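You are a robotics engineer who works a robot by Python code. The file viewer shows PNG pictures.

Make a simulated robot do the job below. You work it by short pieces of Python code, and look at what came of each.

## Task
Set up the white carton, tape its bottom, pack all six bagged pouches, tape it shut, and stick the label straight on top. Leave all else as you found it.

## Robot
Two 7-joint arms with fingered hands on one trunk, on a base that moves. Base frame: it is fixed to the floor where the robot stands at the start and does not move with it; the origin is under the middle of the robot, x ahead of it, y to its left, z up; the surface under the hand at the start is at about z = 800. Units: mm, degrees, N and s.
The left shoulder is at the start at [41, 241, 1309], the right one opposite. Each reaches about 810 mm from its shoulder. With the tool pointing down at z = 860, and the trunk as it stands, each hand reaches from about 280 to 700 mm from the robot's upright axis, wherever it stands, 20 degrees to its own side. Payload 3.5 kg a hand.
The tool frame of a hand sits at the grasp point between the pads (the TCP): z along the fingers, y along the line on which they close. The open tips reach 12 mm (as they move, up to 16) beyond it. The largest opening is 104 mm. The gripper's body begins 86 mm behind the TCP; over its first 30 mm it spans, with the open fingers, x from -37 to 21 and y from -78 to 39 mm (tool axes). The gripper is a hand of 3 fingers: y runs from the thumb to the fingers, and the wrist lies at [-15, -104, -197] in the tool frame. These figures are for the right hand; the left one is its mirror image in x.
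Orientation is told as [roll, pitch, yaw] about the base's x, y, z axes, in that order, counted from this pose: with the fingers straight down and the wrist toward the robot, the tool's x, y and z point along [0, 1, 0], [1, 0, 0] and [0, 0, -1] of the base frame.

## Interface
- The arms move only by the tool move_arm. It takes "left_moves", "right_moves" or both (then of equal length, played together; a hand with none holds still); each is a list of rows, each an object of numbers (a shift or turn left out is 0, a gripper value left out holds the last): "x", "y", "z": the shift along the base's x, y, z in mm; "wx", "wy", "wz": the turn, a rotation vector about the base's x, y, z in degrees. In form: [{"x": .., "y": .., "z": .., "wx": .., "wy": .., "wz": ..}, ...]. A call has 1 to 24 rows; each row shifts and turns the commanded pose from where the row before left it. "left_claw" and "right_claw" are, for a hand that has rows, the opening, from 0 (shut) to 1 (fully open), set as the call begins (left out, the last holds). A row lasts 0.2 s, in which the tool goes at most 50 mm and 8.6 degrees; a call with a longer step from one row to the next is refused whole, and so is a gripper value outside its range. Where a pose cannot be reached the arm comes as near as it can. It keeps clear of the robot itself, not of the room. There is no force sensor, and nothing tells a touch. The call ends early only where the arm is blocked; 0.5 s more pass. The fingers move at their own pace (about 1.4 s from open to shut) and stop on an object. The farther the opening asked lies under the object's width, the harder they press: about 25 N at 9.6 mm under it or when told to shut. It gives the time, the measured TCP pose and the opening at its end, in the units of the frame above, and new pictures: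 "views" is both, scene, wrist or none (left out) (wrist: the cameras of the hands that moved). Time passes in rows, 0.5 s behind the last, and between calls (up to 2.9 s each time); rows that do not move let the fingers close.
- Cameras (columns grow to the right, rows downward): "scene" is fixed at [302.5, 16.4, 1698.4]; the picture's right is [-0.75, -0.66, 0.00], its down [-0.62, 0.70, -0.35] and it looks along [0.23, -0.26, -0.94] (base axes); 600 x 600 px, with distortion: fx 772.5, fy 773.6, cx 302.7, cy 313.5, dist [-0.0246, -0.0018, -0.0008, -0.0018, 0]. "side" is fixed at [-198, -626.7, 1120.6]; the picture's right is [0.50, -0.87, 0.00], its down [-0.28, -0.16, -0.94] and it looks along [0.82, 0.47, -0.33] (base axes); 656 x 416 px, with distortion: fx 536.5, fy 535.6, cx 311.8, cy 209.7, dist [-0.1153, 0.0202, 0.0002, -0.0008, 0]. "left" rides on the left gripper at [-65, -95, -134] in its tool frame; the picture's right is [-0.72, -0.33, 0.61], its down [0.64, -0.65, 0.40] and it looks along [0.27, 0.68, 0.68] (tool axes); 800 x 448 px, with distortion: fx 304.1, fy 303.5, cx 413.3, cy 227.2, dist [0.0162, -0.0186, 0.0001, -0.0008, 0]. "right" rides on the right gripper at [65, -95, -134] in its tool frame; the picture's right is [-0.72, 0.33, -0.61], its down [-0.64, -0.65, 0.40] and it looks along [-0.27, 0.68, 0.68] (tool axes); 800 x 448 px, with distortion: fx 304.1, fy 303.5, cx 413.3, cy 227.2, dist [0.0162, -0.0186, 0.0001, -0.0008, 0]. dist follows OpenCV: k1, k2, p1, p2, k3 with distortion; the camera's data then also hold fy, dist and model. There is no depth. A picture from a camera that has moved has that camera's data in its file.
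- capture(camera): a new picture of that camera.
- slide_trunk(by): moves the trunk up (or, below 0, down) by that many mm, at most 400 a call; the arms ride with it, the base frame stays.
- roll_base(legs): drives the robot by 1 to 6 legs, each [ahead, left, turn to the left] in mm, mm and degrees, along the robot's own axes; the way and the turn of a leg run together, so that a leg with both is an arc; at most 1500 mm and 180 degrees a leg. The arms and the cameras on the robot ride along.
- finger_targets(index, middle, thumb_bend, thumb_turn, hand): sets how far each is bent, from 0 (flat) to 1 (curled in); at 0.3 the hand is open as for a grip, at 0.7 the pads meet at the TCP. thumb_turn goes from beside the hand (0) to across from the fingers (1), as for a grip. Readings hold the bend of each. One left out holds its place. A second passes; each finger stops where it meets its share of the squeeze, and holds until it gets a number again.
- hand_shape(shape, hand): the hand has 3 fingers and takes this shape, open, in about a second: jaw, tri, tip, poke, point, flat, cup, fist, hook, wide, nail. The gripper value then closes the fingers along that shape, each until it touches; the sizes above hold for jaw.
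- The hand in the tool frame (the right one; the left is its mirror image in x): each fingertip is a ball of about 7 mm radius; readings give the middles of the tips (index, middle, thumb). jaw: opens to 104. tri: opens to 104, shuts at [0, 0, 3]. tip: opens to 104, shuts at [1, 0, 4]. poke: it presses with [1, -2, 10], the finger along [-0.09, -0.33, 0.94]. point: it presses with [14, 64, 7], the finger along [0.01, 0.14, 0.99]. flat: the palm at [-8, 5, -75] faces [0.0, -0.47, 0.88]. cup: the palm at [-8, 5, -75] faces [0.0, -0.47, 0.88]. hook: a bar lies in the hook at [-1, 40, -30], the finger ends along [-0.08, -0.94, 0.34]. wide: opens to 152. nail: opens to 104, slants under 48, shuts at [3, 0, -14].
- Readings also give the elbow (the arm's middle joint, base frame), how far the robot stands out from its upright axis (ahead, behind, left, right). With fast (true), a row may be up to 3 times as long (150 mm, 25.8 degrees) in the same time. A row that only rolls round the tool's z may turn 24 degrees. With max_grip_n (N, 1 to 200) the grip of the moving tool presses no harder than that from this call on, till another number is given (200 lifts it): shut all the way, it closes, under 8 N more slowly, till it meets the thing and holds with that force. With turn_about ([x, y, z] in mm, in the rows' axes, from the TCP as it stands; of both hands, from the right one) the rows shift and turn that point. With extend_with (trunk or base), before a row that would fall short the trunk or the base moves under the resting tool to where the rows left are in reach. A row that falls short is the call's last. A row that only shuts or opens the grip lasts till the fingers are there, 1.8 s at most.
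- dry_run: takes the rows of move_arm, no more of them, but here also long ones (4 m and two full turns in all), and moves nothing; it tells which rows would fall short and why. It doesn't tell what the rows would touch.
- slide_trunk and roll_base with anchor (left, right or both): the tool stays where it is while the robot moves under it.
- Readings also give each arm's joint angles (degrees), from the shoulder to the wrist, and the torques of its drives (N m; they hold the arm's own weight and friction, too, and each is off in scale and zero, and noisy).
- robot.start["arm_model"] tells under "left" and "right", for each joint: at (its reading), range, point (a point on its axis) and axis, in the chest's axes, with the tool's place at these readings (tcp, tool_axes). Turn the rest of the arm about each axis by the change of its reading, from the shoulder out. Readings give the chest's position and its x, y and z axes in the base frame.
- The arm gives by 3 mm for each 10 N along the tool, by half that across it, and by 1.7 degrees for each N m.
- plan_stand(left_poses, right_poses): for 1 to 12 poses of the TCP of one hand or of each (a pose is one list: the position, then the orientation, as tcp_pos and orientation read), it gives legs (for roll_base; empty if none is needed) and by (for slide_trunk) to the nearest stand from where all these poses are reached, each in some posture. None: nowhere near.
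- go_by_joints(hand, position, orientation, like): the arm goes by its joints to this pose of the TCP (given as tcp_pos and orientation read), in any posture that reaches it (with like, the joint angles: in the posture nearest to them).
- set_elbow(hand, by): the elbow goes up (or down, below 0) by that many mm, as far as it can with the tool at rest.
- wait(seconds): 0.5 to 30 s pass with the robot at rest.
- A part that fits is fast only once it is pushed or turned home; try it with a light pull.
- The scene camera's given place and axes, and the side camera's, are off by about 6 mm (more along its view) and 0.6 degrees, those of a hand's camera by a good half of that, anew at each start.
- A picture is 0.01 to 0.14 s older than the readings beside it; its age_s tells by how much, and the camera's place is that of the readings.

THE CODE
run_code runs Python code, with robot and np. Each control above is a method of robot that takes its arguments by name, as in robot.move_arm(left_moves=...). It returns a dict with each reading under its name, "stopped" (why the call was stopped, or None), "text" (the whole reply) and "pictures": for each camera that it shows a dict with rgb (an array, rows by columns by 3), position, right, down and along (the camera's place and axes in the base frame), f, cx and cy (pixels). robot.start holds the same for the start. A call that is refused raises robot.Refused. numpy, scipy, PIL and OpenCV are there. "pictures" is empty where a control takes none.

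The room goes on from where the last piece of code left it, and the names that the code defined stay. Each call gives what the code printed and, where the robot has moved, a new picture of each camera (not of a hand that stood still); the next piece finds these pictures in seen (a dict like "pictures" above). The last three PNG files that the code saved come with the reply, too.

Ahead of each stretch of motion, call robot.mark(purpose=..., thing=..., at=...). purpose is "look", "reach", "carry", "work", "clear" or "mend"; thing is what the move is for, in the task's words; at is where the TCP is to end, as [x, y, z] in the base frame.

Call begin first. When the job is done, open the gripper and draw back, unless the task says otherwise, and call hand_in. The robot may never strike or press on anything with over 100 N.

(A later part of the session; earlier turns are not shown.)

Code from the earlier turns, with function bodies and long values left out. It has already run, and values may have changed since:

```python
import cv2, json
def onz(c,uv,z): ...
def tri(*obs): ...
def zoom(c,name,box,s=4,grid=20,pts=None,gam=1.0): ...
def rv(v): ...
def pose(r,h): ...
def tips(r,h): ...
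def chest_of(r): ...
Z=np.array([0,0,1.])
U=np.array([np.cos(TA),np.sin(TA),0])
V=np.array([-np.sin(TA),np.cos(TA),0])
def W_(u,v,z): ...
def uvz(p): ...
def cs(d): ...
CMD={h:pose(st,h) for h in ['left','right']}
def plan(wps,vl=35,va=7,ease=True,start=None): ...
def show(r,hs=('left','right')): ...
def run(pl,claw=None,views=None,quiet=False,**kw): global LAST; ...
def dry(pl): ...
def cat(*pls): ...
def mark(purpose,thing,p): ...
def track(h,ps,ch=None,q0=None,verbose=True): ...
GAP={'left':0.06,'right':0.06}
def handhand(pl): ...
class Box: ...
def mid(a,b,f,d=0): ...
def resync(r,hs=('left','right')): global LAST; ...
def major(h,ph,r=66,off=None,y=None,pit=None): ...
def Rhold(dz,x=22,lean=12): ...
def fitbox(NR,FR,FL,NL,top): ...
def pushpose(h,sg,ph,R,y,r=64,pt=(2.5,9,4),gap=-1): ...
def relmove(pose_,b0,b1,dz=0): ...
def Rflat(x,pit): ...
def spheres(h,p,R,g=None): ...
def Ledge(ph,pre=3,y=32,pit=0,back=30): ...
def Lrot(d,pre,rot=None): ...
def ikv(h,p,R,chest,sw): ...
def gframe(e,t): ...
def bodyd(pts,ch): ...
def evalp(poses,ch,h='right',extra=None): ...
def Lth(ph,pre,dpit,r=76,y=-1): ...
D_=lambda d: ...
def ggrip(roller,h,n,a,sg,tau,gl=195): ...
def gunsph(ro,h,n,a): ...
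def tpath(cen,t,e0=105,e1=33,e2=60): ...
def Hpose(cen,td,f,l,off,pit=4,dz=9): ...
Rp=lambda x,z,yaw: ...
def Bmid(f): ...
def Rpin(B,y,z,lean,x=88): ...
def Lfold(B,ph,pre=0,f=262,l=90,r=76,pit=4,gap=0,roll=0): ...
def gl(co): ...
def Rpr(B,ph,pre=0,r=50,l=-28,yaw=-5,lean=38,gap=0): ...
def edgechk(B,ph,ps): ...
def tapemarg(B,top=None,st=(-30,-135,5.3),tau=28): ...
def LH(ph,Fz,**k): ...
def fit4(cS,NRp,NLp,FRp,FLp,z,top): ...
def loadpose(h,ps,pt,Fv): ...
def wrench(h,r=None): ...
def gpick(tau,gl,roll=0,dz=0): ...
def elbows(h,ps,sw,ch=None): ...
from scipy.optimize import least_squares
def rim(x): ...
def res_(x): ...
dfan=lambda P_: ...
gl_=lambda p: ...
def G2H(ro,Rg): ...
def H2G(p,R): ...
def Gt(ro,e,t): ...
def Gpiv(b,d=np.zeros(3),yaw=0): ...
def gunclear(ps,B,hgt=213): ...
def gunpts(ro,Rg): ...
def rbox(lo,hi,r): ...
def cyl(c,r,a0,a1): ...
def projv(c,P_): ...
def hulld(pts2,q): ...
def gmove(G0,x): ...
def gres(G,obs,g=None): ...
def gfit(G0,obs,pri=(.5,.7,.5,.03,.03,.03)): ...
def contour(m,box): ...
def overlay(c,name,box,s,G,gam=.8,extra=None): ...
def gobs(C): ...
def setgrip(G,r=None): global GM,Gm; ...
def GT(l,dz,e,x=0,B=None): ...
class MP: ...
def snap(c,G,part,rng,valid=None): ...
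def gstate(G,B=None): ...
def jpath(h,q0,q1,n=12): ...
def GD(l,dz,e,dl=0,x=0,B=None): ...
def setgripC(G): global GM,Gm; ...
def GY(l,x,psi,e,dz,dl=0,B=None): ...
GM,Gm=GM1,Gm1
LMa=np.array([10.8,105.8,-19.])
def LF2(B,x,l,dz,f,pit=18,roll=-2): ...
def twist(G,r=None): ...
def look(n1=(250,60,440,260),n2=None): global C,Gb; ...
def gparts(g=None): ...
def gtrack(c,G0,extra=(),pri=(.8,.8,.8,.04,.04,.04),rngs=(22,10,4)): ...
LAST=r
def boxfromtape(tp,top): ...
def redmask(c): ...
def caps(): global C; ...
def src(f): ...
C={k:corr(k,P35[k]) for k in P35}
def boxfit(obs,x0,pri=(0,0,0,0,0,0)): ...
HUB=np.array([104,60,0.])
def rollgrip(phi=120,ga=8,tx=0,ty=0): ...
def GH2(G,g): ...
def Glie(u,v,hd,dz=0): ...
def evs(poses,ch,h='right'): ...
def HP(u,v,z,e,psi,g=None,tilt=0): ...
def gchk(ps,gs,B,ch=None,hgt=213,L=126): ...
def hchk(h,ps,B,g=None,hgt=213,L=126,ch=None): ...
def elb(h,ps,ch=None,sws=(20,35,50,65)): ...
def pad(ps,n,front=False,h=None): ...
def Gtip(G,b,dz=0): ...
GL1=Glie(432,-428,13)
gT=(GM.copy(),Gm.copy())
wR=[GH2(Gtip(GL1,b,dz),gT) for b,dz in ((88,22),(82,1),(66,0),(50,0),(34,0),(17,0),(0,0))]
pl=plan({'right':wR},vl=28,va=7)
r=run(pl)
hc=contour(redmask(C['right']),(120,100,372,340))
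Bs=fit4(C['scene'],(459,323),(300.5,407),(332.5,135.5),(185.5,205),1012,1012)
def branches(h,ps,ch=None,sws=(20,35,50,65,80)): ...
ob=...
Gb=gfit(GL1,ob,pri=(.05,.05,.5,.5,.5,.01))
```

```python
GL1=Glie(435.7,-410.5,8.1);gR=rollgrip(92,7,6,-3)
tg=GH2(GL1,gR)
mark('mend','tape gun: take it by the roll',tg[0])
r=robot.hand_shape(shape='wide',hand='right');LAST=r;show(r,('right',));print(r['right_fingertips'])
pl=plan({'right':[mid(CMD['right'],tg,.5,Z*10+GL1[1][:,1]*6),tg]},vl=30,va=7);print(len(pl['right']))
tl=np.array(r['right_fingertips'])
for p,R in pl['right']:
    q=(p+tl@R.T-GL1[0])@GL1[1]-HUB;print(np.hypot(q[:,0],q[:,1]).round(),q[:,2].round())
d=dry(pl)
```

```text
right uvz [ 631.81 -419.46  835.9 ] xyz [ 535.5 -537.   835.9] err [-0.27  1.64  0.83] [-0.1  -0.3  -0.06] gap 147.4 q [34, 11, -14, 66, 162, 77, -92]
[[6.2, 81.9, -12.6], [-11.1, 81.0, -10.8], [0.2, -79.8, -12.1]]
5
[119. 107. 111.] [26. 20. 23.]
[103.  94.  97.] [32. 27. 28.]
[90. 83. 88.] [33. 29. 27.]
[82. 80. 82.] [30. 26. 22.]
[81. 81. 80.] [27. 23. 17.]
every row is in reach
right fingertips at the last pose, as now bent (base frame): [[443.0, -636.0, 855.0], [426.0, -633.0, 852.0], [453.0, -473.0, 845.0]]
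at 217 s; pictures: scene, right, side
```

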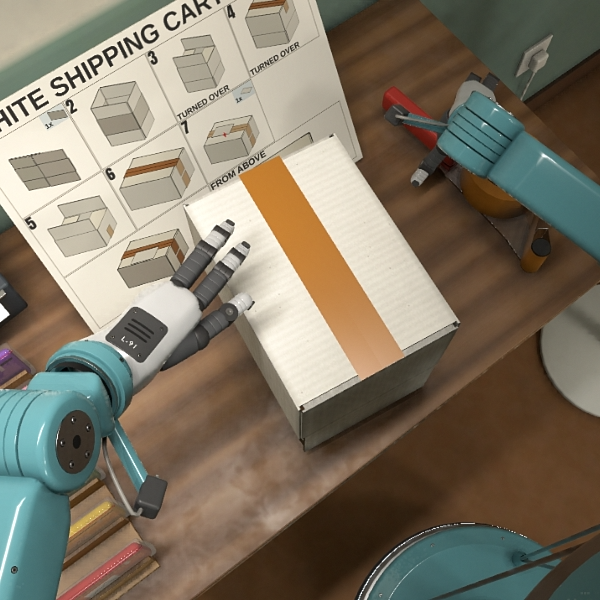

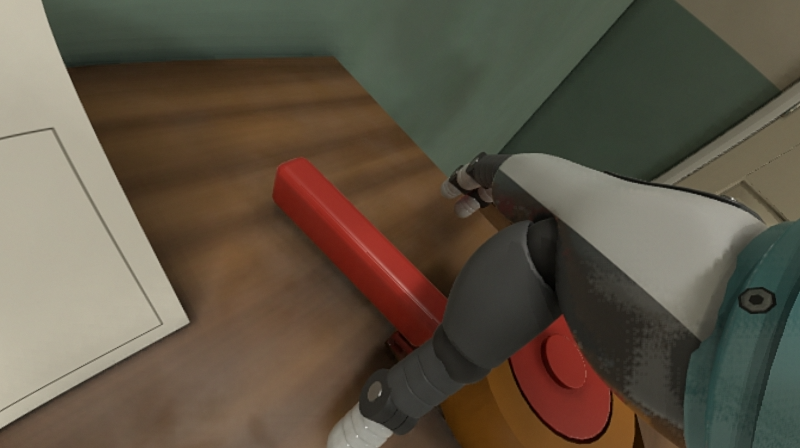

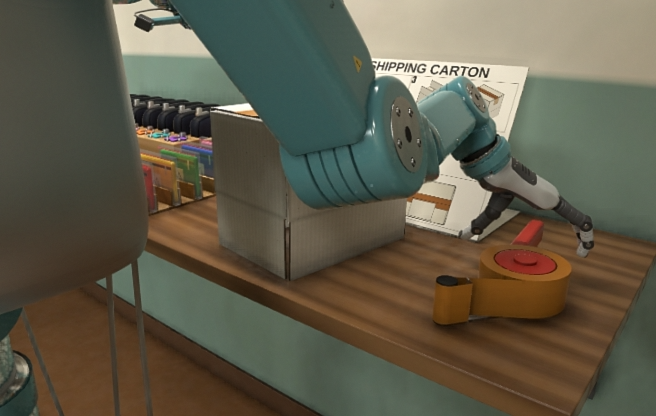

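```python
caps()
ob=[(C['right'],'handle',[(274,195),(278,166),(300,158),(309,160)]),(C['right'],'hub',[(512,360),(524,393),(560,430),(589,440),(610,422),(610,400)]),
(C['side'],'hub',[(493,256),(556,267),(519,248),(534,274)]),(C['side'],(0,0,25),(447.5,280))]
Gb=gfit(GL1,ob,pri=(.05,.05,1,1,1,.01));hub=uvz(Gb[0]+Gb[1]@HUB);hd=np.degrees(np.arctan2(Gb[1][:,0]@V,Gb[1][:,0]@U));print(uvz(Gb[0]),hub,hd)
GL1=Glie(*uvz(Gb[0])[:2],hd);gR=rollgrip(92,4,6,-3);tg=GH2(GL1,gR)
pl=plan({'right':[mid(CMD['right'],tg,.5,Z*8+GL1[1][:,1]*6),tg]},vl=30,va=7)
r=run(pl)
r=run({'right':[CMD['right']]},claw={'right':0});print(r['right_fingertips'],r['right_bend'],r['clock'])
print(((tips(r,'right')-GL1[0])@GL1[1]-HUB).round(1))
```

```text
shift [-0.6  2.8 -0.4  0.6 -0.1 -1.6] rms 1.11
[ 435.83 -407.83  828.47] [ 545.95 -455.67  827.56] 6.498228373089186
right uvz [ 546.08 -452.51  834.5 ] xyz [ 444.9 -552.3  834.5] err [-0.04  3.06  0.41] [ 0.07 -0.1   0.02] gap 151.7 q [26, 10, -11, 78, 153, 97, -84]
right uvz [ 546.49 -452.53  834.4 ] xyz [ 445.3 -552.4  834.4] err [0.36 2.96 0.31] [-0.02  0.01  0.12] gap 111.8 q [27, 10, -11, 78, 153, 97, -84]
[[6.0, 58.9, 0.5], [-11.1, 56.8, 4.0], [0.2, -58.6, 1.1]] [0.32, 0.31, 0.38, 0.97] 220.6
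[[  4.7  55.9   9.6]
 [-11.9  53.5   4.2]
 [  3.5 -61.5   2.3]]
at 221 s; pictures: scene, right, side
```

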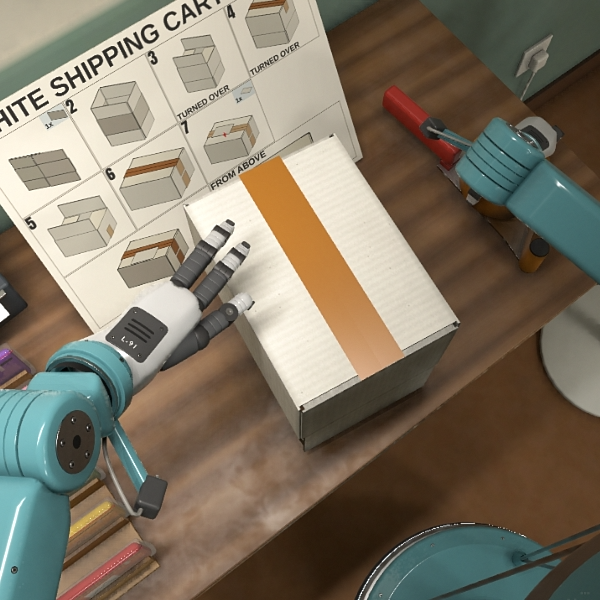

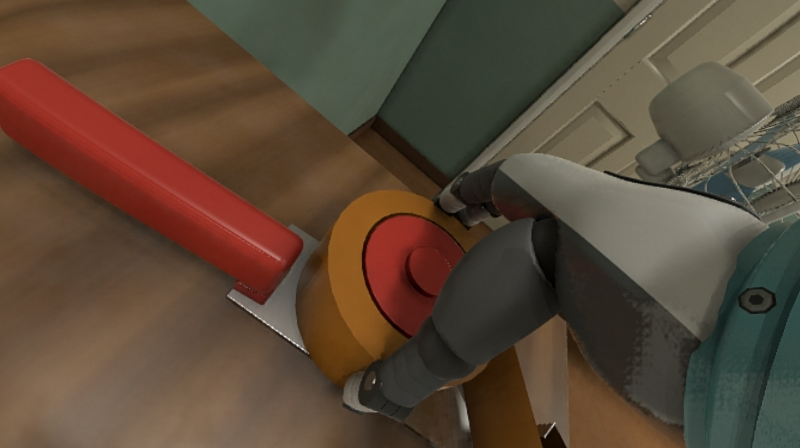

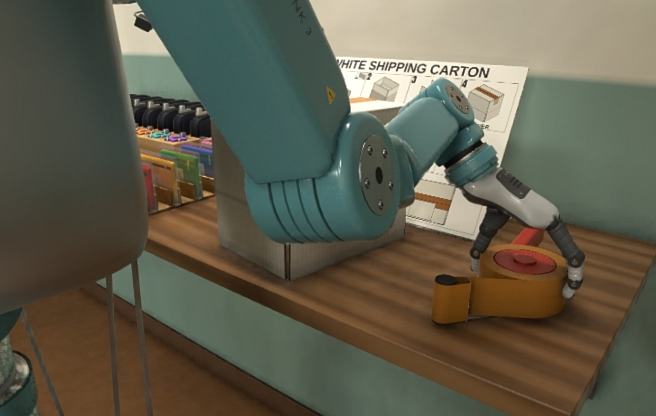

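```python
resync(LAST,('right',));p,R=CMD['right']
pl=plan({'right':[(p+Z*25,R),(p+Z*65-U*15,R)]},vl=22)
mark('carry','tape gun to the near end wall of the carton',pl['right'][-1][0])
seen_before=seen['right']
r=run(pl);print(r['right_fingertips'])
```

```text
right uvz [ 531.63 -453.72  900.4 ] xyz [ 430.5 -550.6  900.4] err [-0.1  -1.19  1.  ] [-0.  -0.  -0.1] gap 100.4 q [26, 10, -8, 92, 151, 108, -93]
[[5.6, 62.6, -0.2], [-11.5, 61.4, 4.1], [-0.2, -55.8, 2.1]]
at 222 s; pictures: scene, right, side
```

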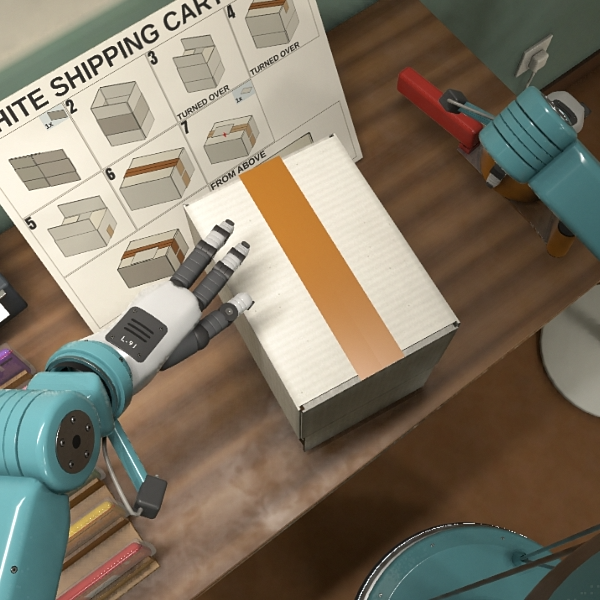

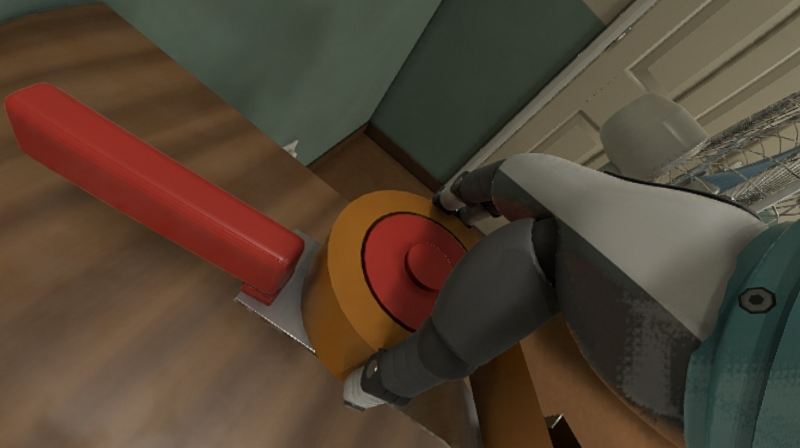

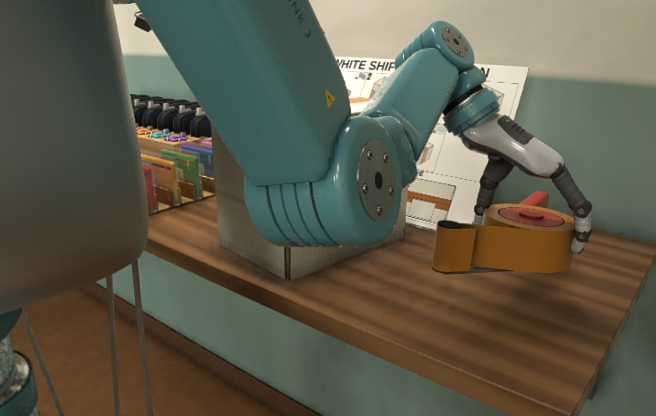

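```python
def red2(c):
    a=c['rgb'].astype(float);return (a[...,0]>1.85*a[...,1])&(a[...,0]>25)&(a[...,1]<1.22*a[...,2]+4)
def rollobs(c):
    m=red2(c).astype(np.uint8);m=cv2.morphologyEx(m,cv2.MORPH_CLOSE,np.ones((5,5),np.uint8))
    n,lab,st,ce=cv2.connectedComponentsWithStats(m);ob=[]
    for i in range(1,n):
        if st[i,4]<1200: continue
        cs2,_=cv2.findContours((lab==i).astype(np.uint8),cv2.RETR_EXTERNAL,cv2.CHAIN_APPROX_NONE);q=max(cs2,key=len)[:,0].astype(float)
        if ce[i,0]<300: q=q[(q[:,0]>2)&(q[:,0]<215)&(q[:,1]>2)];ob.append((c,'handle',q[::max(1,len(q)//40)]))
        elif ce[i,0]<480:
            q=q[((q[:,0]-466)*.83+(q[:,1]-250)*.56)<-14];ob.append((c,'hub',q[::max(1,len(q)//25)]))
    return ob
def gtrk(g,extra=(),pri=(.3,.3,.3,.02,.02,.02)):
    p,R=pose(LAST,'right');Rg=R@g[0].T;G0_=(p-Rg@g[1],Rg);ob=rollobs(C['right'])+list(extra)
    def mv(x):
        pc=G0_[0]+Rg@HUB;Rr_=rv(Rg@x[3:]);return pc+Rr_@(G0_[0]-pc)+Rg@x[:3],Rr_@Rg
    s=least_squares(lambda x:gres(mv(x),ob)+list(x*np.array(pri)),np.zeros(6),loss='soft_l1',f_scale=.6);G=mv(s.x)
    print('gun shift',s.x.round(1),'rms',np.sqrt(np.mean(s.fun**2)).round(2),[(o[1] if isinstance(o[1],str) else 'pt',len(o[2])) for o in ob])
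    return G,(G[1].T@R,G[1].T@(p-G[0]))
caps();P38=dict(C)
Gb,gA=gtrk(gR,[(C['side'],(0,0,25),(449,226))])
overlay(C['right'],'a.png',(0,40,620,448),1.8,Gb,.7);overlay(C['side'],'b.png',(420,170,600,290),5,Gb,.8)
print(((tips(LAST,'right')-Gb[0])@Gb[1]-HUB).round(1))
```

```text
gun shift [-1.5  5.7 -4.9  1.4 -3.6 -0.9] rms 1.18 [('handle', 42), ('hub', 28), ('pt', 2)]
[[  5.2  56.4  16.8]
 [-10.9  55.3   9.6]
 [  3.2 -61.5   4.7]]
at 222 s; pictures: a.png, b.png
```

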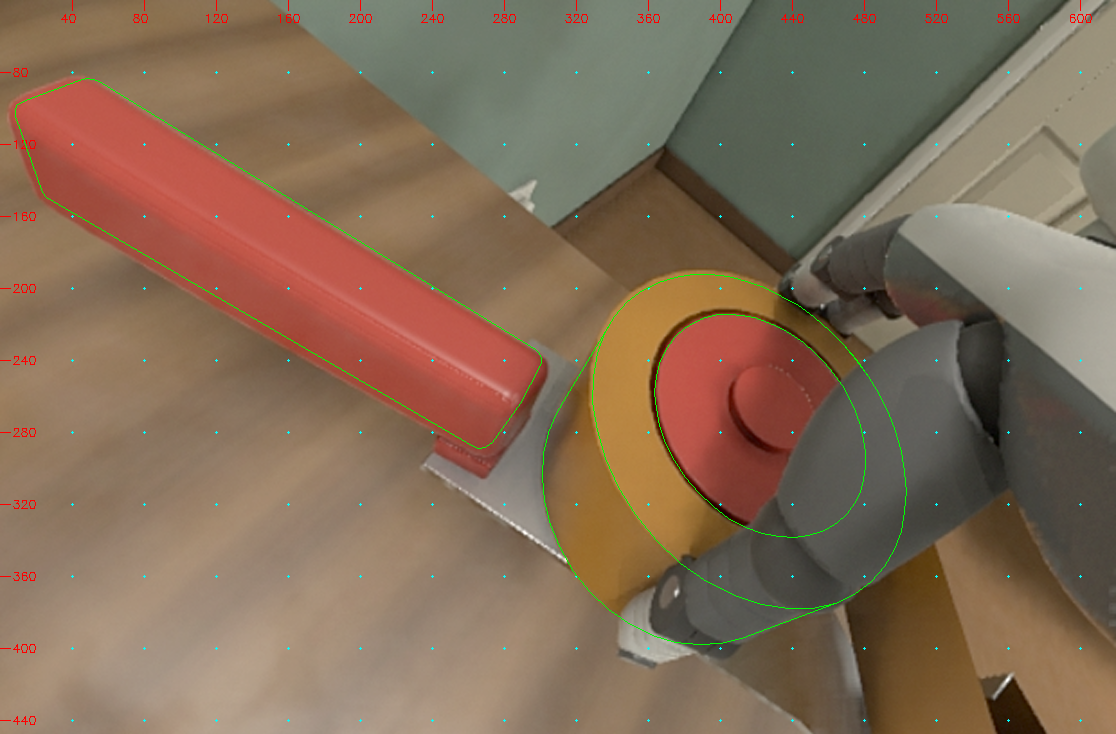

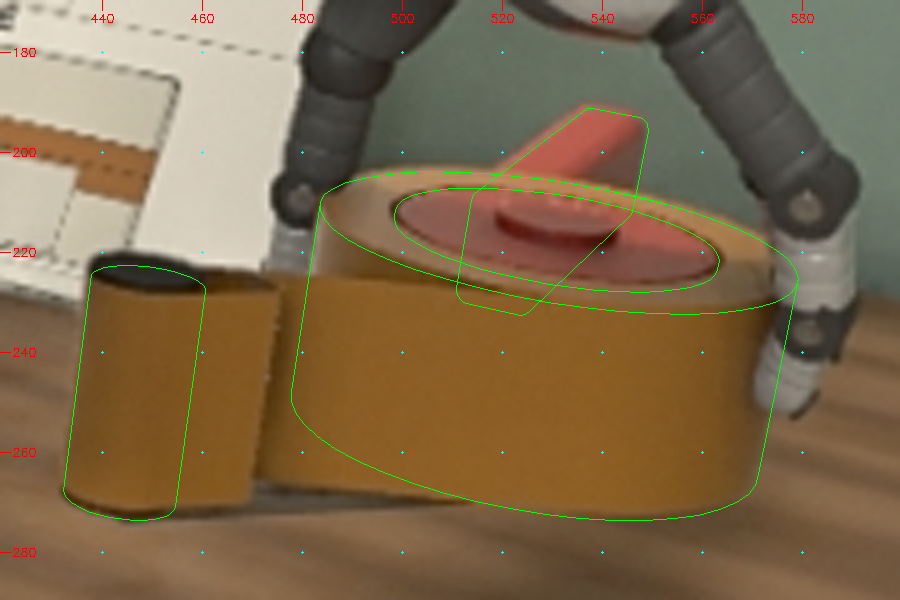

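```python
ch1=chest_of(LAST);dB=rv(Z*LAST['robot x, y, heading'][2])@np.array([110.,0,0]);ch0=(ch1[0]-dB,ch1[1])
p,R=pose(LAST,'left');yy=R@np.array([0,cs(28)[0],cs(28)[1]]);print('left finger dir',np.degrees(np.arctan2(yy@V,yy@U)),np.degrees(np.arcsin(yy[2])),Bs.loc(tips(LAST,'left')))
for f in (-75,-60,-45,-30):
    ps=[LF2(Bs,0,10,7,f)];print(f,evs(ps,ch0,'left'),evs(ps,ch1,'left'),Bs.loc(ps[0][0]+np.array(LAST['left_fingertips'])@ps[0][1].T).round().tolist())
NW=lambda d,z,e,g=None,x=0: GH2(Gt(Bs.P(x,120+12+d,z),e,Bs.y),g or gA)
tg=NW(22,8,8);k=ikv('right',*tg,ch0,np.array([35.,50,65]));print(k[0].round(),k[1].round())
q0=np.array(LAST['right_joint angles']);q1=k[0][1][1] if k[0][1][1][5]>0 else k[0][0][1]
ps,el=jpath('right',q0,q1,12);ps=[(p-dB,R) for p,R in ps]
print([uvz(p).round().astype(int).tolist() for p,R in ps]);gchk(ps,[gA],Bs,ch0);hchk('right',ps,Bs,1,ch=ch0);print(dfan(el-dB).round())
```

```text
left finger dir -64.91209885056968 -15.425060261857608 [[ 66.98 -22.09  59.79]
 [ 69.57 -49.02  60.46]
 [ 90.95  23.93  67.41]]
-75 (26, [26]) (50, [50]) [[0.0, 36.0, 13.0], [-0.0, 9.0, 8.0], [30.0, 76.0, 28.0]]
-60 (53, [53]) (35, [35]) [[-6.0, 35.0, 13.0], [-0.0, 9.0, 8.0], [12.0, 82.0, 28.0]]
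-45 (52, [52]) (24, [24]) [[-13.0, 32.0, 13.0], [0.0, 9.0, 8.0], [-7.0, 82.0, 28.0]]
-30 (43, [43]) (19, [19]) [[-18.0, 28.0, 13.0], [0.0, 9.0, 8.0], [-25.0, 78.0, 28.0]]
[[[  15.   21.  -37.   92.  166.  -60. -114.]
  [  23.   29.  -51.   92. -177.  -59. -127.]
  [  33.   34.  -67.   92. -160.  -61. -140.]]

 [[  15.   21.  -37.   92.  -14.   60.   66.]
  [  23.   29.  -51.   92.    3.   59.   53.]
  [  33.   34.  -67.   92.   20.   61.   40.]]] [[ -2. -13.   4.]
 [ 44.  52.  52.]]
[[422, -465, 899], [446, -500, 939], [465, -519, 993], [478, -517, 1054], [481, -492, 1114], [475, -448, 1165], [459, -389, 1200], [434, -322, 1215], [401, -254, 1209], [362, -193, 1184], [320, -143, 1142], [277, -107, 1088]]
gun box [182, 235, 254, 260, 249, 233, 206, 167, 126, 88, 50, 16] 
   body [331, 372, 415, 453, 479, 457, 369, 284, 210, 146, 92, 45] table 56 board 134
right box [113, 102, 90, 80, 70, 63, 59, 58, 61, 63, 59, 69] body 138 table 83 board 270
[297. 292. 288. 284. 279. 275. 272. 268. 265. 261. 258. 255.]
at 222 s; pictures: none, as the robot has not moved
```

```python
mark('carry','tape gun to the near end wall of the carton',NW(22,8,8)[0])
r=robot.roll_base(legs=[[-110,0,0]]);resync(r);show(r);print(r['robot x, y, heading'])
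tg=NW(24,6,6);q0=np.array(LAST['right_joint angles']);ps,el=jpath('right',q0,q1,5)
wR=[(W_(412,-462,975),ps[1][1]),(W_(385,-400,1060),ps[2][1]),(W_(322,-255,1100),ps[3][1]),tg]
LHo=LF2(Bs,0,10,7,-62)
def LHp(F): return loadpose('left',LHo,LHo[0]+LHo[1]@LMa,Z*F)
wL=[mid(CMD['left'],LHo,.35,Z*16),mid(CMD['left'],LHo,.75,Z*20),(LHo[0]+Z*6,LHo[1]),LHp(20)]
pl=plan({'right':wR,'left':wL},vl=36,va=7.5);print(len(pl['right']))
gchk(pl['right'],[gA],Bs);hchk('right',pl['right'],Bs,1);hchk('left',pl['left'],Bs);track('right',pl['right']);GAP['right']=1;handhand(pl)
def gunhand(pl,g):
    o=[]
    for a,b in zip(pl['left'],pl['right']):
        Rg=b[1]@g[0].T;c2,r2=gunsph(b[0]-Rg@g[1],*Rg.T);c1,r1_=spheres('left',*a);o.append(round((np.linalg.norm(c1[:,None]-c2[None],axis=-1)-r1_[:,None]-r2[None]).min()))
    print('gun-left hand',o)
gunhand(pl,gA);d=dry(pl)
```

```text
left uvz [ 430.49   14.82 1028.1 ] xyz [ 424.8  -71.3 1028.1] err [0. 0. 0.] [0. 0. 0.] gap 95.9 q [77, 44, -81, 93, 97, -40, -38]
right uvz [ 419.88 -465.23  897.4 ] xyz [ 318.7 -539.6  897.4] err [0. 0. 0.] [0. 0. 0.] gap 100.3 q [26, 10, -8, 92, 151, 108, -93]
[-123.5, -118.1, -6.2]
31
gun box [186, 190, 194, 196, 197, 197, 198, 201, 199, 193, 187, 181, 174, 168, 161, 153, 143, 133, 121, 106, 91, 81, 70, 48, 28, 13, 4, 4, 8, 13, 18] 
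   body [331, 331, 333, 336, 341, 347, 355, 364, 373, 381, 388, 394, 400, 391, 367, 339, 310, 281, 250, 220, 192, 166, 143, 124, 107, 92, 79, 67, 56, 47, 44] table 50 board 141
right box [107, 95, 85, 77, 70, 64, 59, 56, 62, 72, 70, 71, 73, 76, 79, 83, 97, 111, 102, 86, 73, 66, 63, 67, 75, 85, 95, 97, 87, 76, 70] body 136 table 84 board 280
left box [47, 47, 47, 47, 47, 47, 47, 47, 47, 46, 44, 42, 40, 37, 35, 32, 29, 25, 21, 17, 13, 9, 6, 3, 0, -3, -6, -8, -10, -12, -13] body 285 table 198 board 235
right [(15, 7, 3), (15, 9, 5), (15, 11, 5), (15, 13, 6), (15, 14, 6), (15, 15, 6), (15, 16, 6), (15, 16, 6), (15, 18, 5), (15, 21, 5), (15, 24, 5), (15, 25, 6), (15, 27, 6), (20, 23, 5), (20, 23, 6), (20, 22, 6), (25, 23, 3), (30, 22, 3), (35, 22, 3), (40, 21, 4), (40, 23, 6), (45, 23, 4), (45, 24, 5), (50, 26, 4), (55, 29, 4), (60, 33, 4), (65, 36, 5), (65, 41, 5), (65, 46, 5), (65, 50, 5), (65, 52, 3)] [ 33.  34. -67.  90.  18.  62.  40.]
hand-hand [219, 210, 201, 195, 190, 186, 181, 179, 186, 187, 188, 189, 188, 188, 189, 192, 202, 208, 195, 180, 165, 153, 144, 139, 137, 139, 142, 143, 146, 131, 118]
gun-left hand [373, 368, 363, 358, 350, 341, 332, 324, 309, 289, 270, 252, 237, 223, 213, 202, 189, 181, 178, 175, 171, 156, 144, 132, 113, 91, 71, 55, 47, 47, 46]
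every row is in reach
left fingertips at the last pose, as now bent (base frame): [[456.0, -227.0, 1013.0], [481.0, -231.0, 1008.0], [418.0, -196.0, 1031.0]]
right fingertips at the last pose, as now bent (base frame): [[245.0, -164.0, 1147.0], [263.0, -163.0, 1144.0], [240.0, -150.0, 1029.0]]
at 224 s; pictures: scene, right, left, side
```

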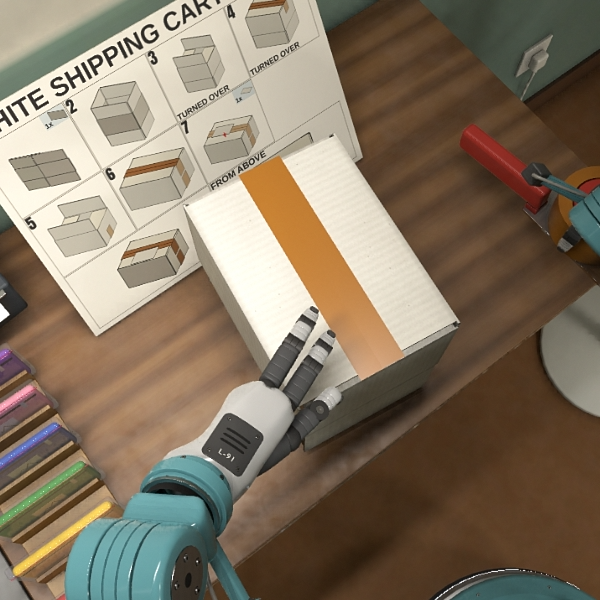

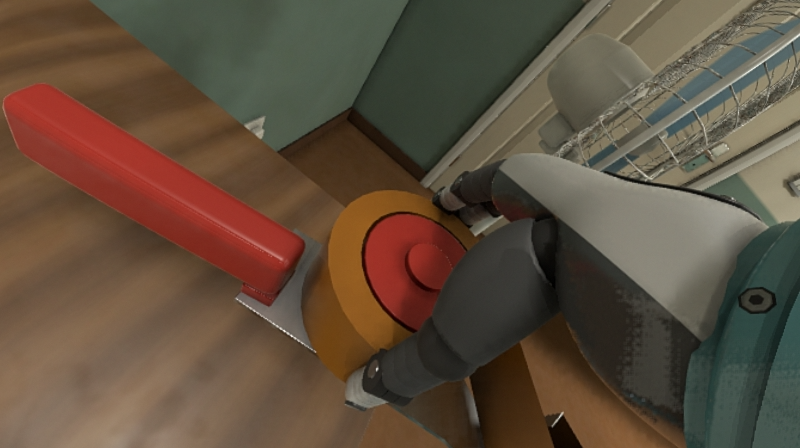

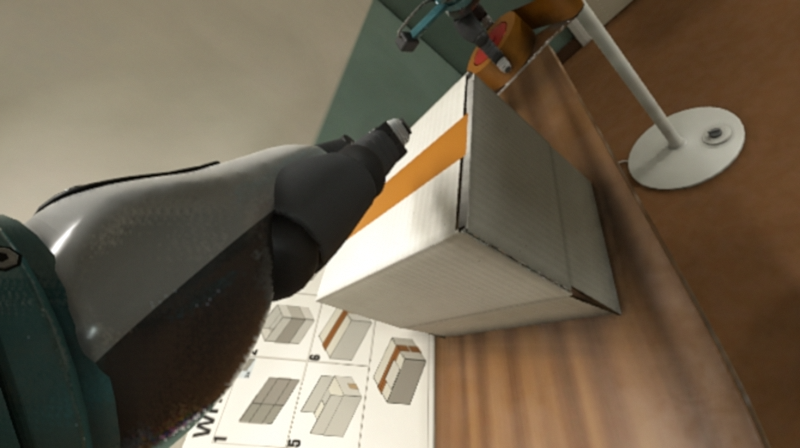

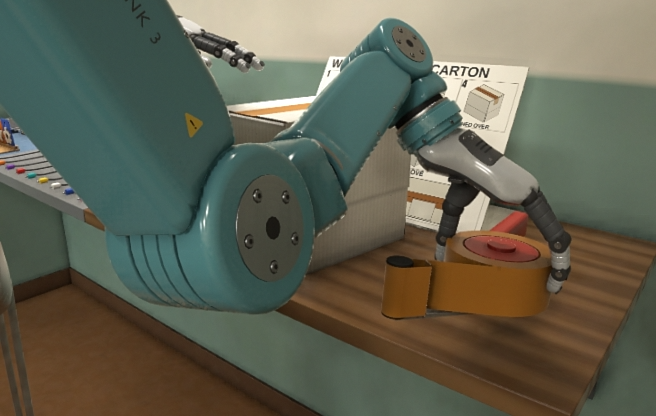

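```python
wR=[(W_(405,-455,975),ps[1][1]),(W_(365,-385,1065),ps[2][1]),(W_(292,-245,1112),ps[3][1]),tg]
pl=plan({'right':wR,'left':wL},vl=45,va=8.3);print(len(pl['right']))
gchk(pl['right'],[gA],Bs);hchk('right',pl['right'],Bs,1)
mark('carry','tape gun to the near end wall of the carton',tg[0])
r=run(pl);print(r['right_fingertips'],wrench('left'))
```

```text
28
gun box [186, 191, 194, 195, 195, 194, 195, 193, 186, 179, 172, 165, 158, 150, 142, 131, 118, 107, 101, 86, 63, 42, 26, 20, 18, 17, 17, 18] 
   body [331, 331, 332, 335, 339, 345, 353, 361, 368, 373, 378, 381, 364, 330, 297, 262, 225, 190, 157, 128, 106, 90, 77, 66, 57, 49, 45, 44] table 51 board 142
right box [106, 93, 82, 73, 66, 61, 58, 62, 66, 67, 71, 77, 84, 92, 105, 111, 99, 91, 88, 90, 94, 99, 106, 113, 109, 95, 79, 70] body 117 table 84 board 280
right uvz [ 272.01 -104.57 1082.9 ] xyz [ 245.7 -156.7 1082.9] err [-0.28  2.24  0.25] [-0.32 -0.11 -0.14] gap 100.3 q [39, 35, -76, 90, 25, 64, 34]
left uvz [458.33 -48.29 980.3 ] xyz [ 439.5 -138.7  980.3] err [-1.8  -3.24  3.89] [-1.53 -0.59 -0.19] gap 95.9 q [76, 26, -82, 72, 99, -45, -32]
[[5.2, 60.9, 0.3], [-10.4, 59.7, 4.5], [0.3, -57.4, 2.0]] (array([-12. , -23.2,  14.8]), array([-0.9 , -0.35, -0.11]))
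at 231 s; pictures: scene, right, left, side
```

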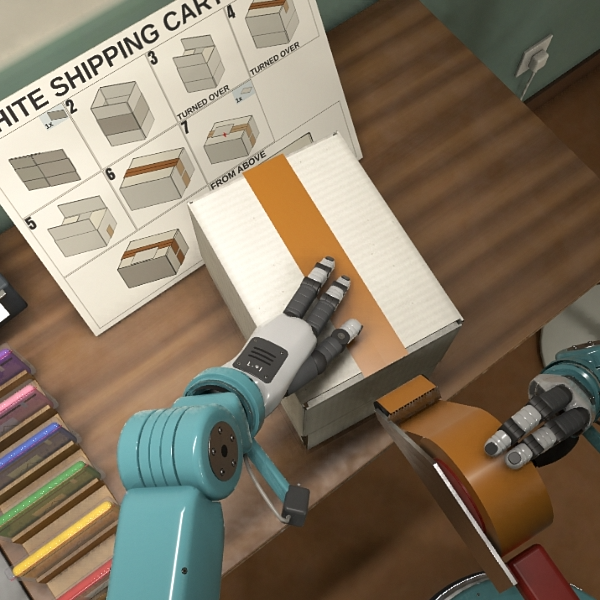

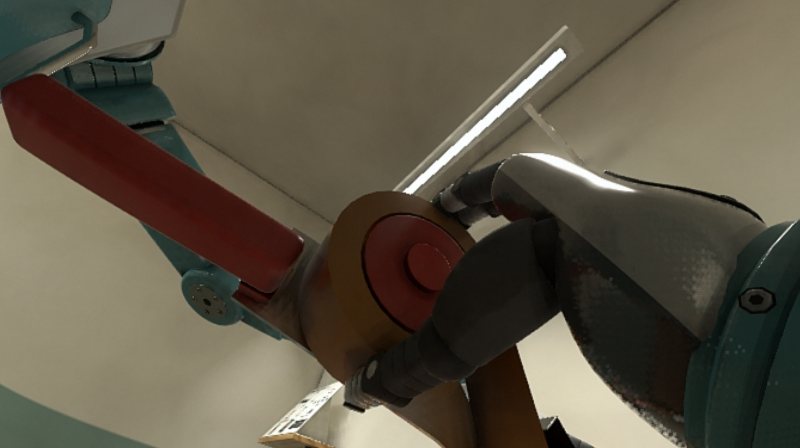

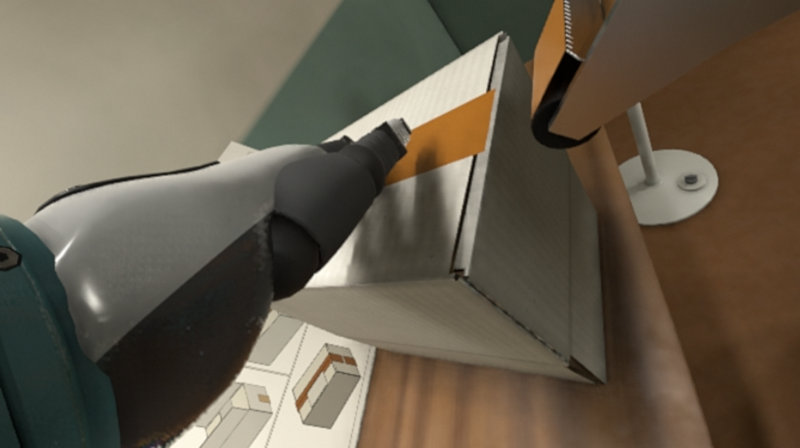

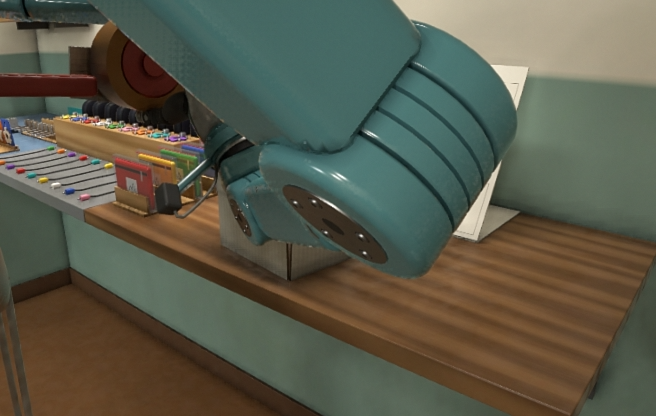

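```python
caps();P39=dict(C)
zoom(C['scene'],'a.png',(280,300,480,460),6,20,None,.9);zoom(C['left'],'b.png',(420,0,660,300),4,20,None,.8)
```

```text
at 231 s; pictures: a.png, b.png
```

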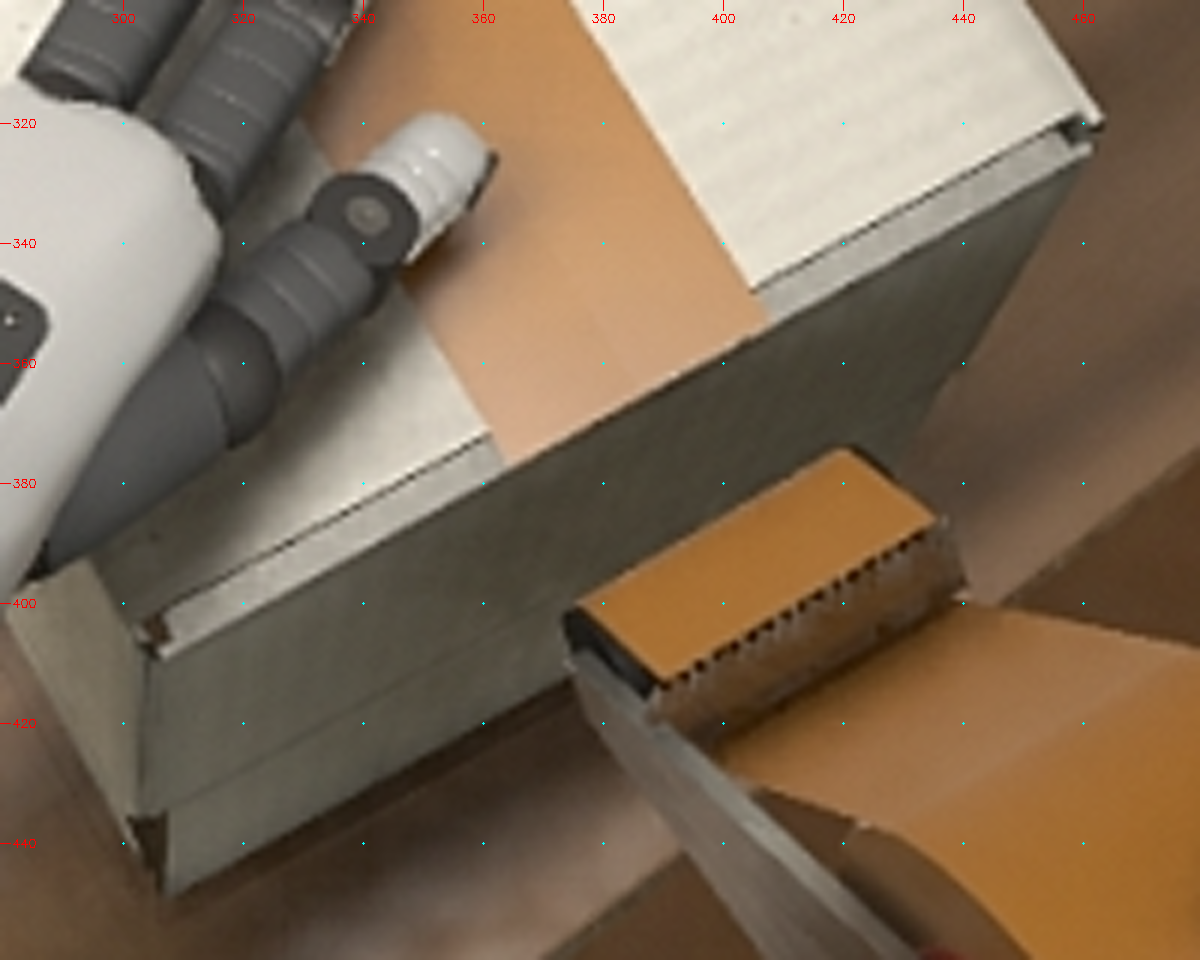

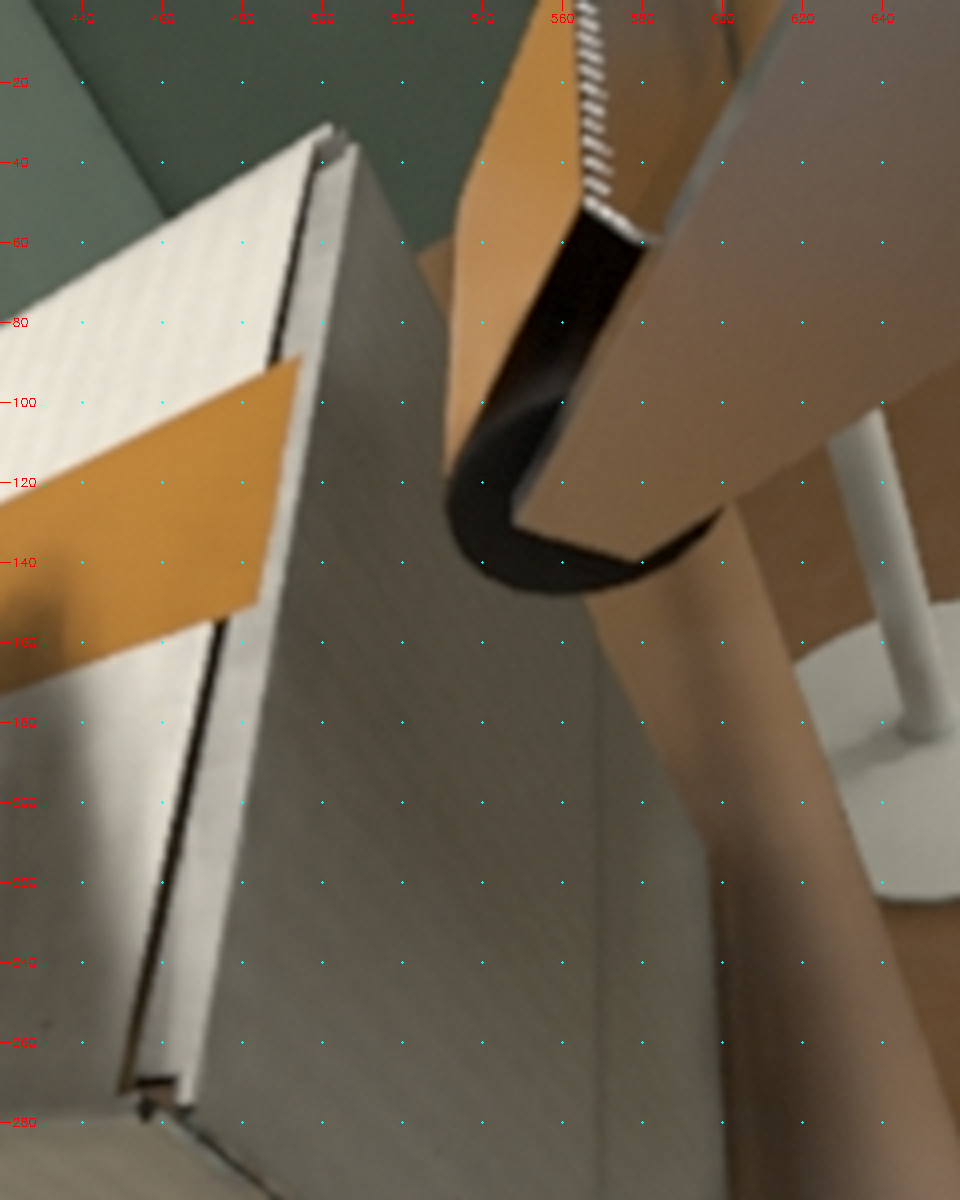

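```python
tp=[tri((C['scene'],a),(C['left'],b)) for a,b in (((363.5,377.5),(484,150)),((407.5,353.5),(494.5,88.5)),((306.5,409),(467.5,276)),((461.5,324.5),(509,36)),((389,414.5),(566,50)))]
for p,e in tp: print(Bs.loc(p).round(1),e.round(1))
print('on z',[Bs.loc(onz(C['scene'],q,z)).round(1) for q,z in (((363.5,377.5),1012),((407.5,353.5),1012),((306.5,409),1007),((461.5,324.5),1007),((307,435),885))])
ex=[(C['scene'],(11.6,25.6,-24),(389,414.5)),(C['scene'],(11.6,25.6,24),(436,386)),(C['left'],(11.6,25.6,-24),(566,50)),(C['left'],'roller',[(531,125),(540,143),(560,148),(580,143),(533,60)]),(C['scene'],'roller',[(376,400),(398,387),(419,375),(373,404)])]
Gb,gB=gtrk(gA,ex,pri=(.5,.5,.5,.05,.05,.05));gstate(Gb,Bs)
p,R=pose(LAST,'right');Rg=R@gA[0].T;gstate((p-Rg@gA[1],Rg),Bs)
overlay(C['scene'],'a.png',(340,340,600,600),4,Gb,.9);overlay(C['left'],'b.png',(420,0,660,200),3,Gb,.8)
```

```text
[ 21.8 122.7   2.7] [0.4 0.4]
[-26.2 122.    1.6] [0.4 0.4]
[ 81.5 121.2  -3.9] [0.2 0.2]
[-88.6 121.7  -4. ] [0.4 0.4]
[ 25.9 167.2  31.1] [0.3 0.3]
on z [array([ 21.3, 121.8,   0. ]), array([-26.8, 122.1,   0. ]), array([ 81.5, 120.8,  -5. ]), array([-89.1, 121.9,  -5. ]), array([  79.1,  121.4, -127. ])]
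gun shift [ 1.2 -1.9  1.9  0.7  1.8  0.3] rms 0.83 [('handle', 41), ('hub', 28), ('pt', 2), ('pt', 2), ('pt', 2), ('roller', 5), ('roller', 4)]
roller [  2.  157.8   5.3] e 5.5 axis yaw/tilt [1.7 0.8]
roller [  1.5 156.7   6.6] e 5.8 axis yaw/tilt [-0.1  0.3]
at 231 s; pictures: a.png, b.png
```

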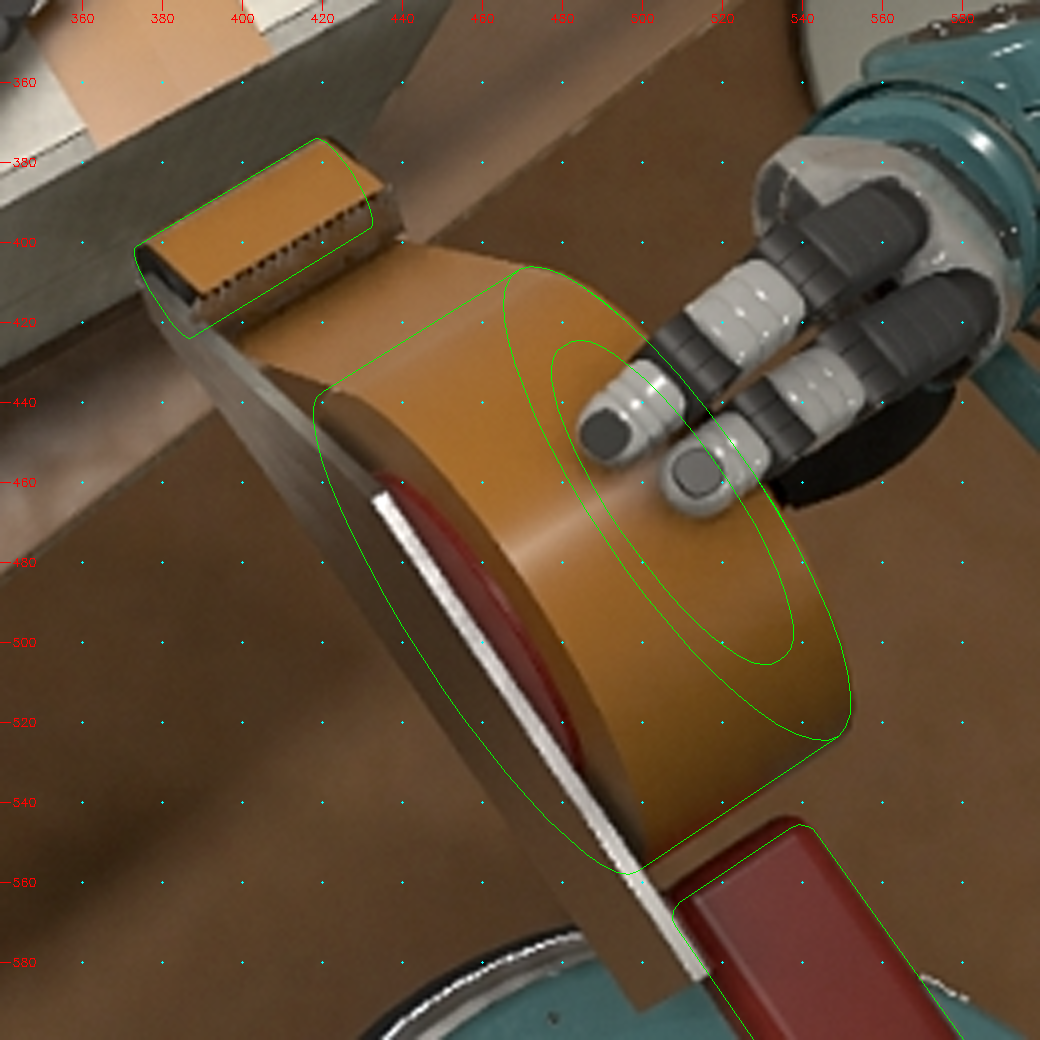

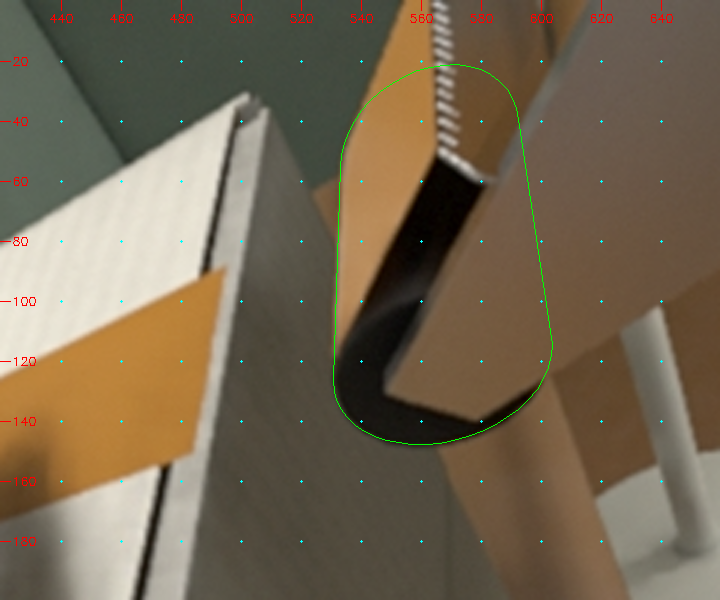

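```python
pC,RC=CMD['right'];gC=(Gb[1].T@RC,Gb[1].T@(pC-Gb[0]))
NW=lambda d,z,e,x=-2.5: GH2(Gt(Bs.P(x,121.5+12+d,z),e,Bs.y),gC)
L1=(CMD['left'][0]-Z*4+Bs.x*1,CMD['left'][1])
pa=plan({'right':[NW(3,-7,4),NW(-6,-9,4)],'left':[L1,L1]},vl=10,va=3,ease=False)
pb=plan({'right':[NW(-7,-34,3)],'left':[L1]},vl=8,va=3,ease=False,start={'right':pa['right'][-1],'left':L1})
mark('work','tape end on the near wall of the carton',NW(-7,-60,2)[0])
r=run(cat(pa,pb));print(wrench('right'),wrench('left'),r['right_fingertips'])
```

```text
right uvz [ 296.43 -111.74 1040.8 ] xyz [ 268.2 -168.6 1040.8] err [-3.61  1.91  1.89] [0.2  0.39 0.01] gap 100.3 q [39, 28, -76, 73, 23, 75, 36]
left uvz [460.74 -47.09 979.8 ] xyz [ 442.1 -138.   979.8] err [ 0.47 -3.48  7.39] [-2.46 -0.98  0.12] gap 0.1 q [75, 26, -81, 72, 99, -44, -34]
(array([-24.9,   8.3,  12.1]), array([0.12, 0.23, 0.  ])) (array([  3.4, -26.9,  27.2]), array([-1.45, -0.58,  0.07])) [[6.1, 61.3, 0.1], [-9.7, 58.7, 5.1], [3.2, -56.5, 2.0]]
at 233 s; pictures: scene, right, left, side
```

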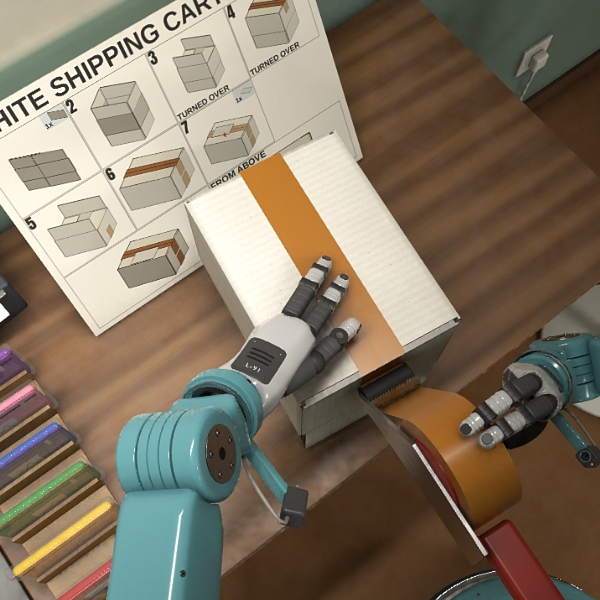

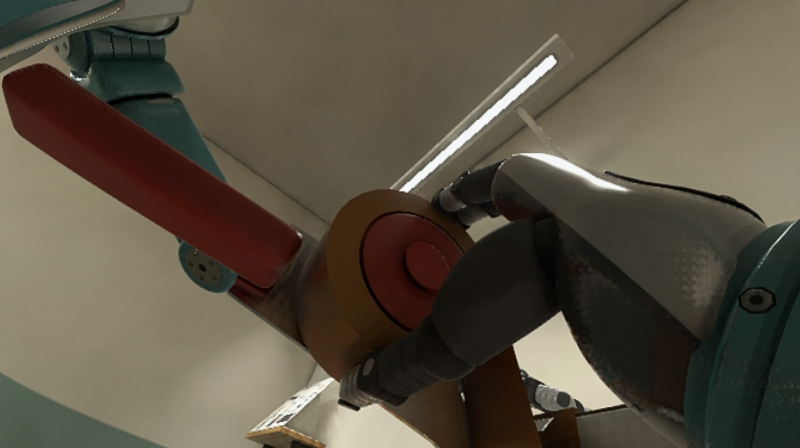

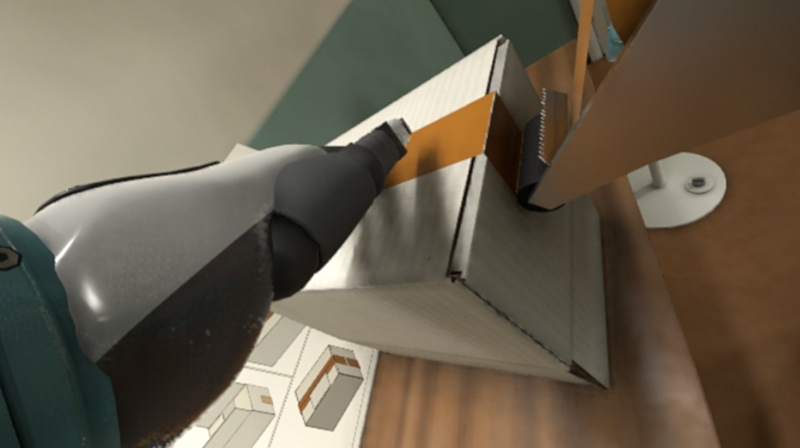

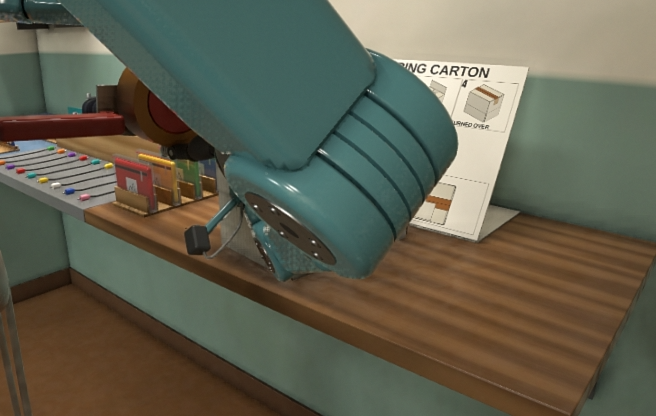

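```python
pl=plan({'right':[NW(-7.5,-64,1)]},vl=8,va=3,ease=False)
r=run(pl);print(wrench('right'),r['right_fingertips']);caps()
zoom(C['scene'],'a.png',(280,300,480,460),5,20,None,.7);zoom(C['left'],'b.png',(420,0,660,300),4,20,None,.7)
```

```text
right uvz [ 293.83 -110.03 1007.3 ] xyz [ 266.  -166.4 1007.3] err [-4.33  3.6   1.94] [0.17 0.35 0.21] gap 100.2 q [38, 24, -77, 63, 20, 82, 36]
(array([-30.7,  14.6,  11.9]), array([0.1 , 0.21, 0.13])) [[6.4, 61.2, 0.1], [-9.7, 58.7, 5.1], [2.0, -57.1, 1.4]]
at 234 s; pictures: scene, right, left, side, a.png, b.png
```

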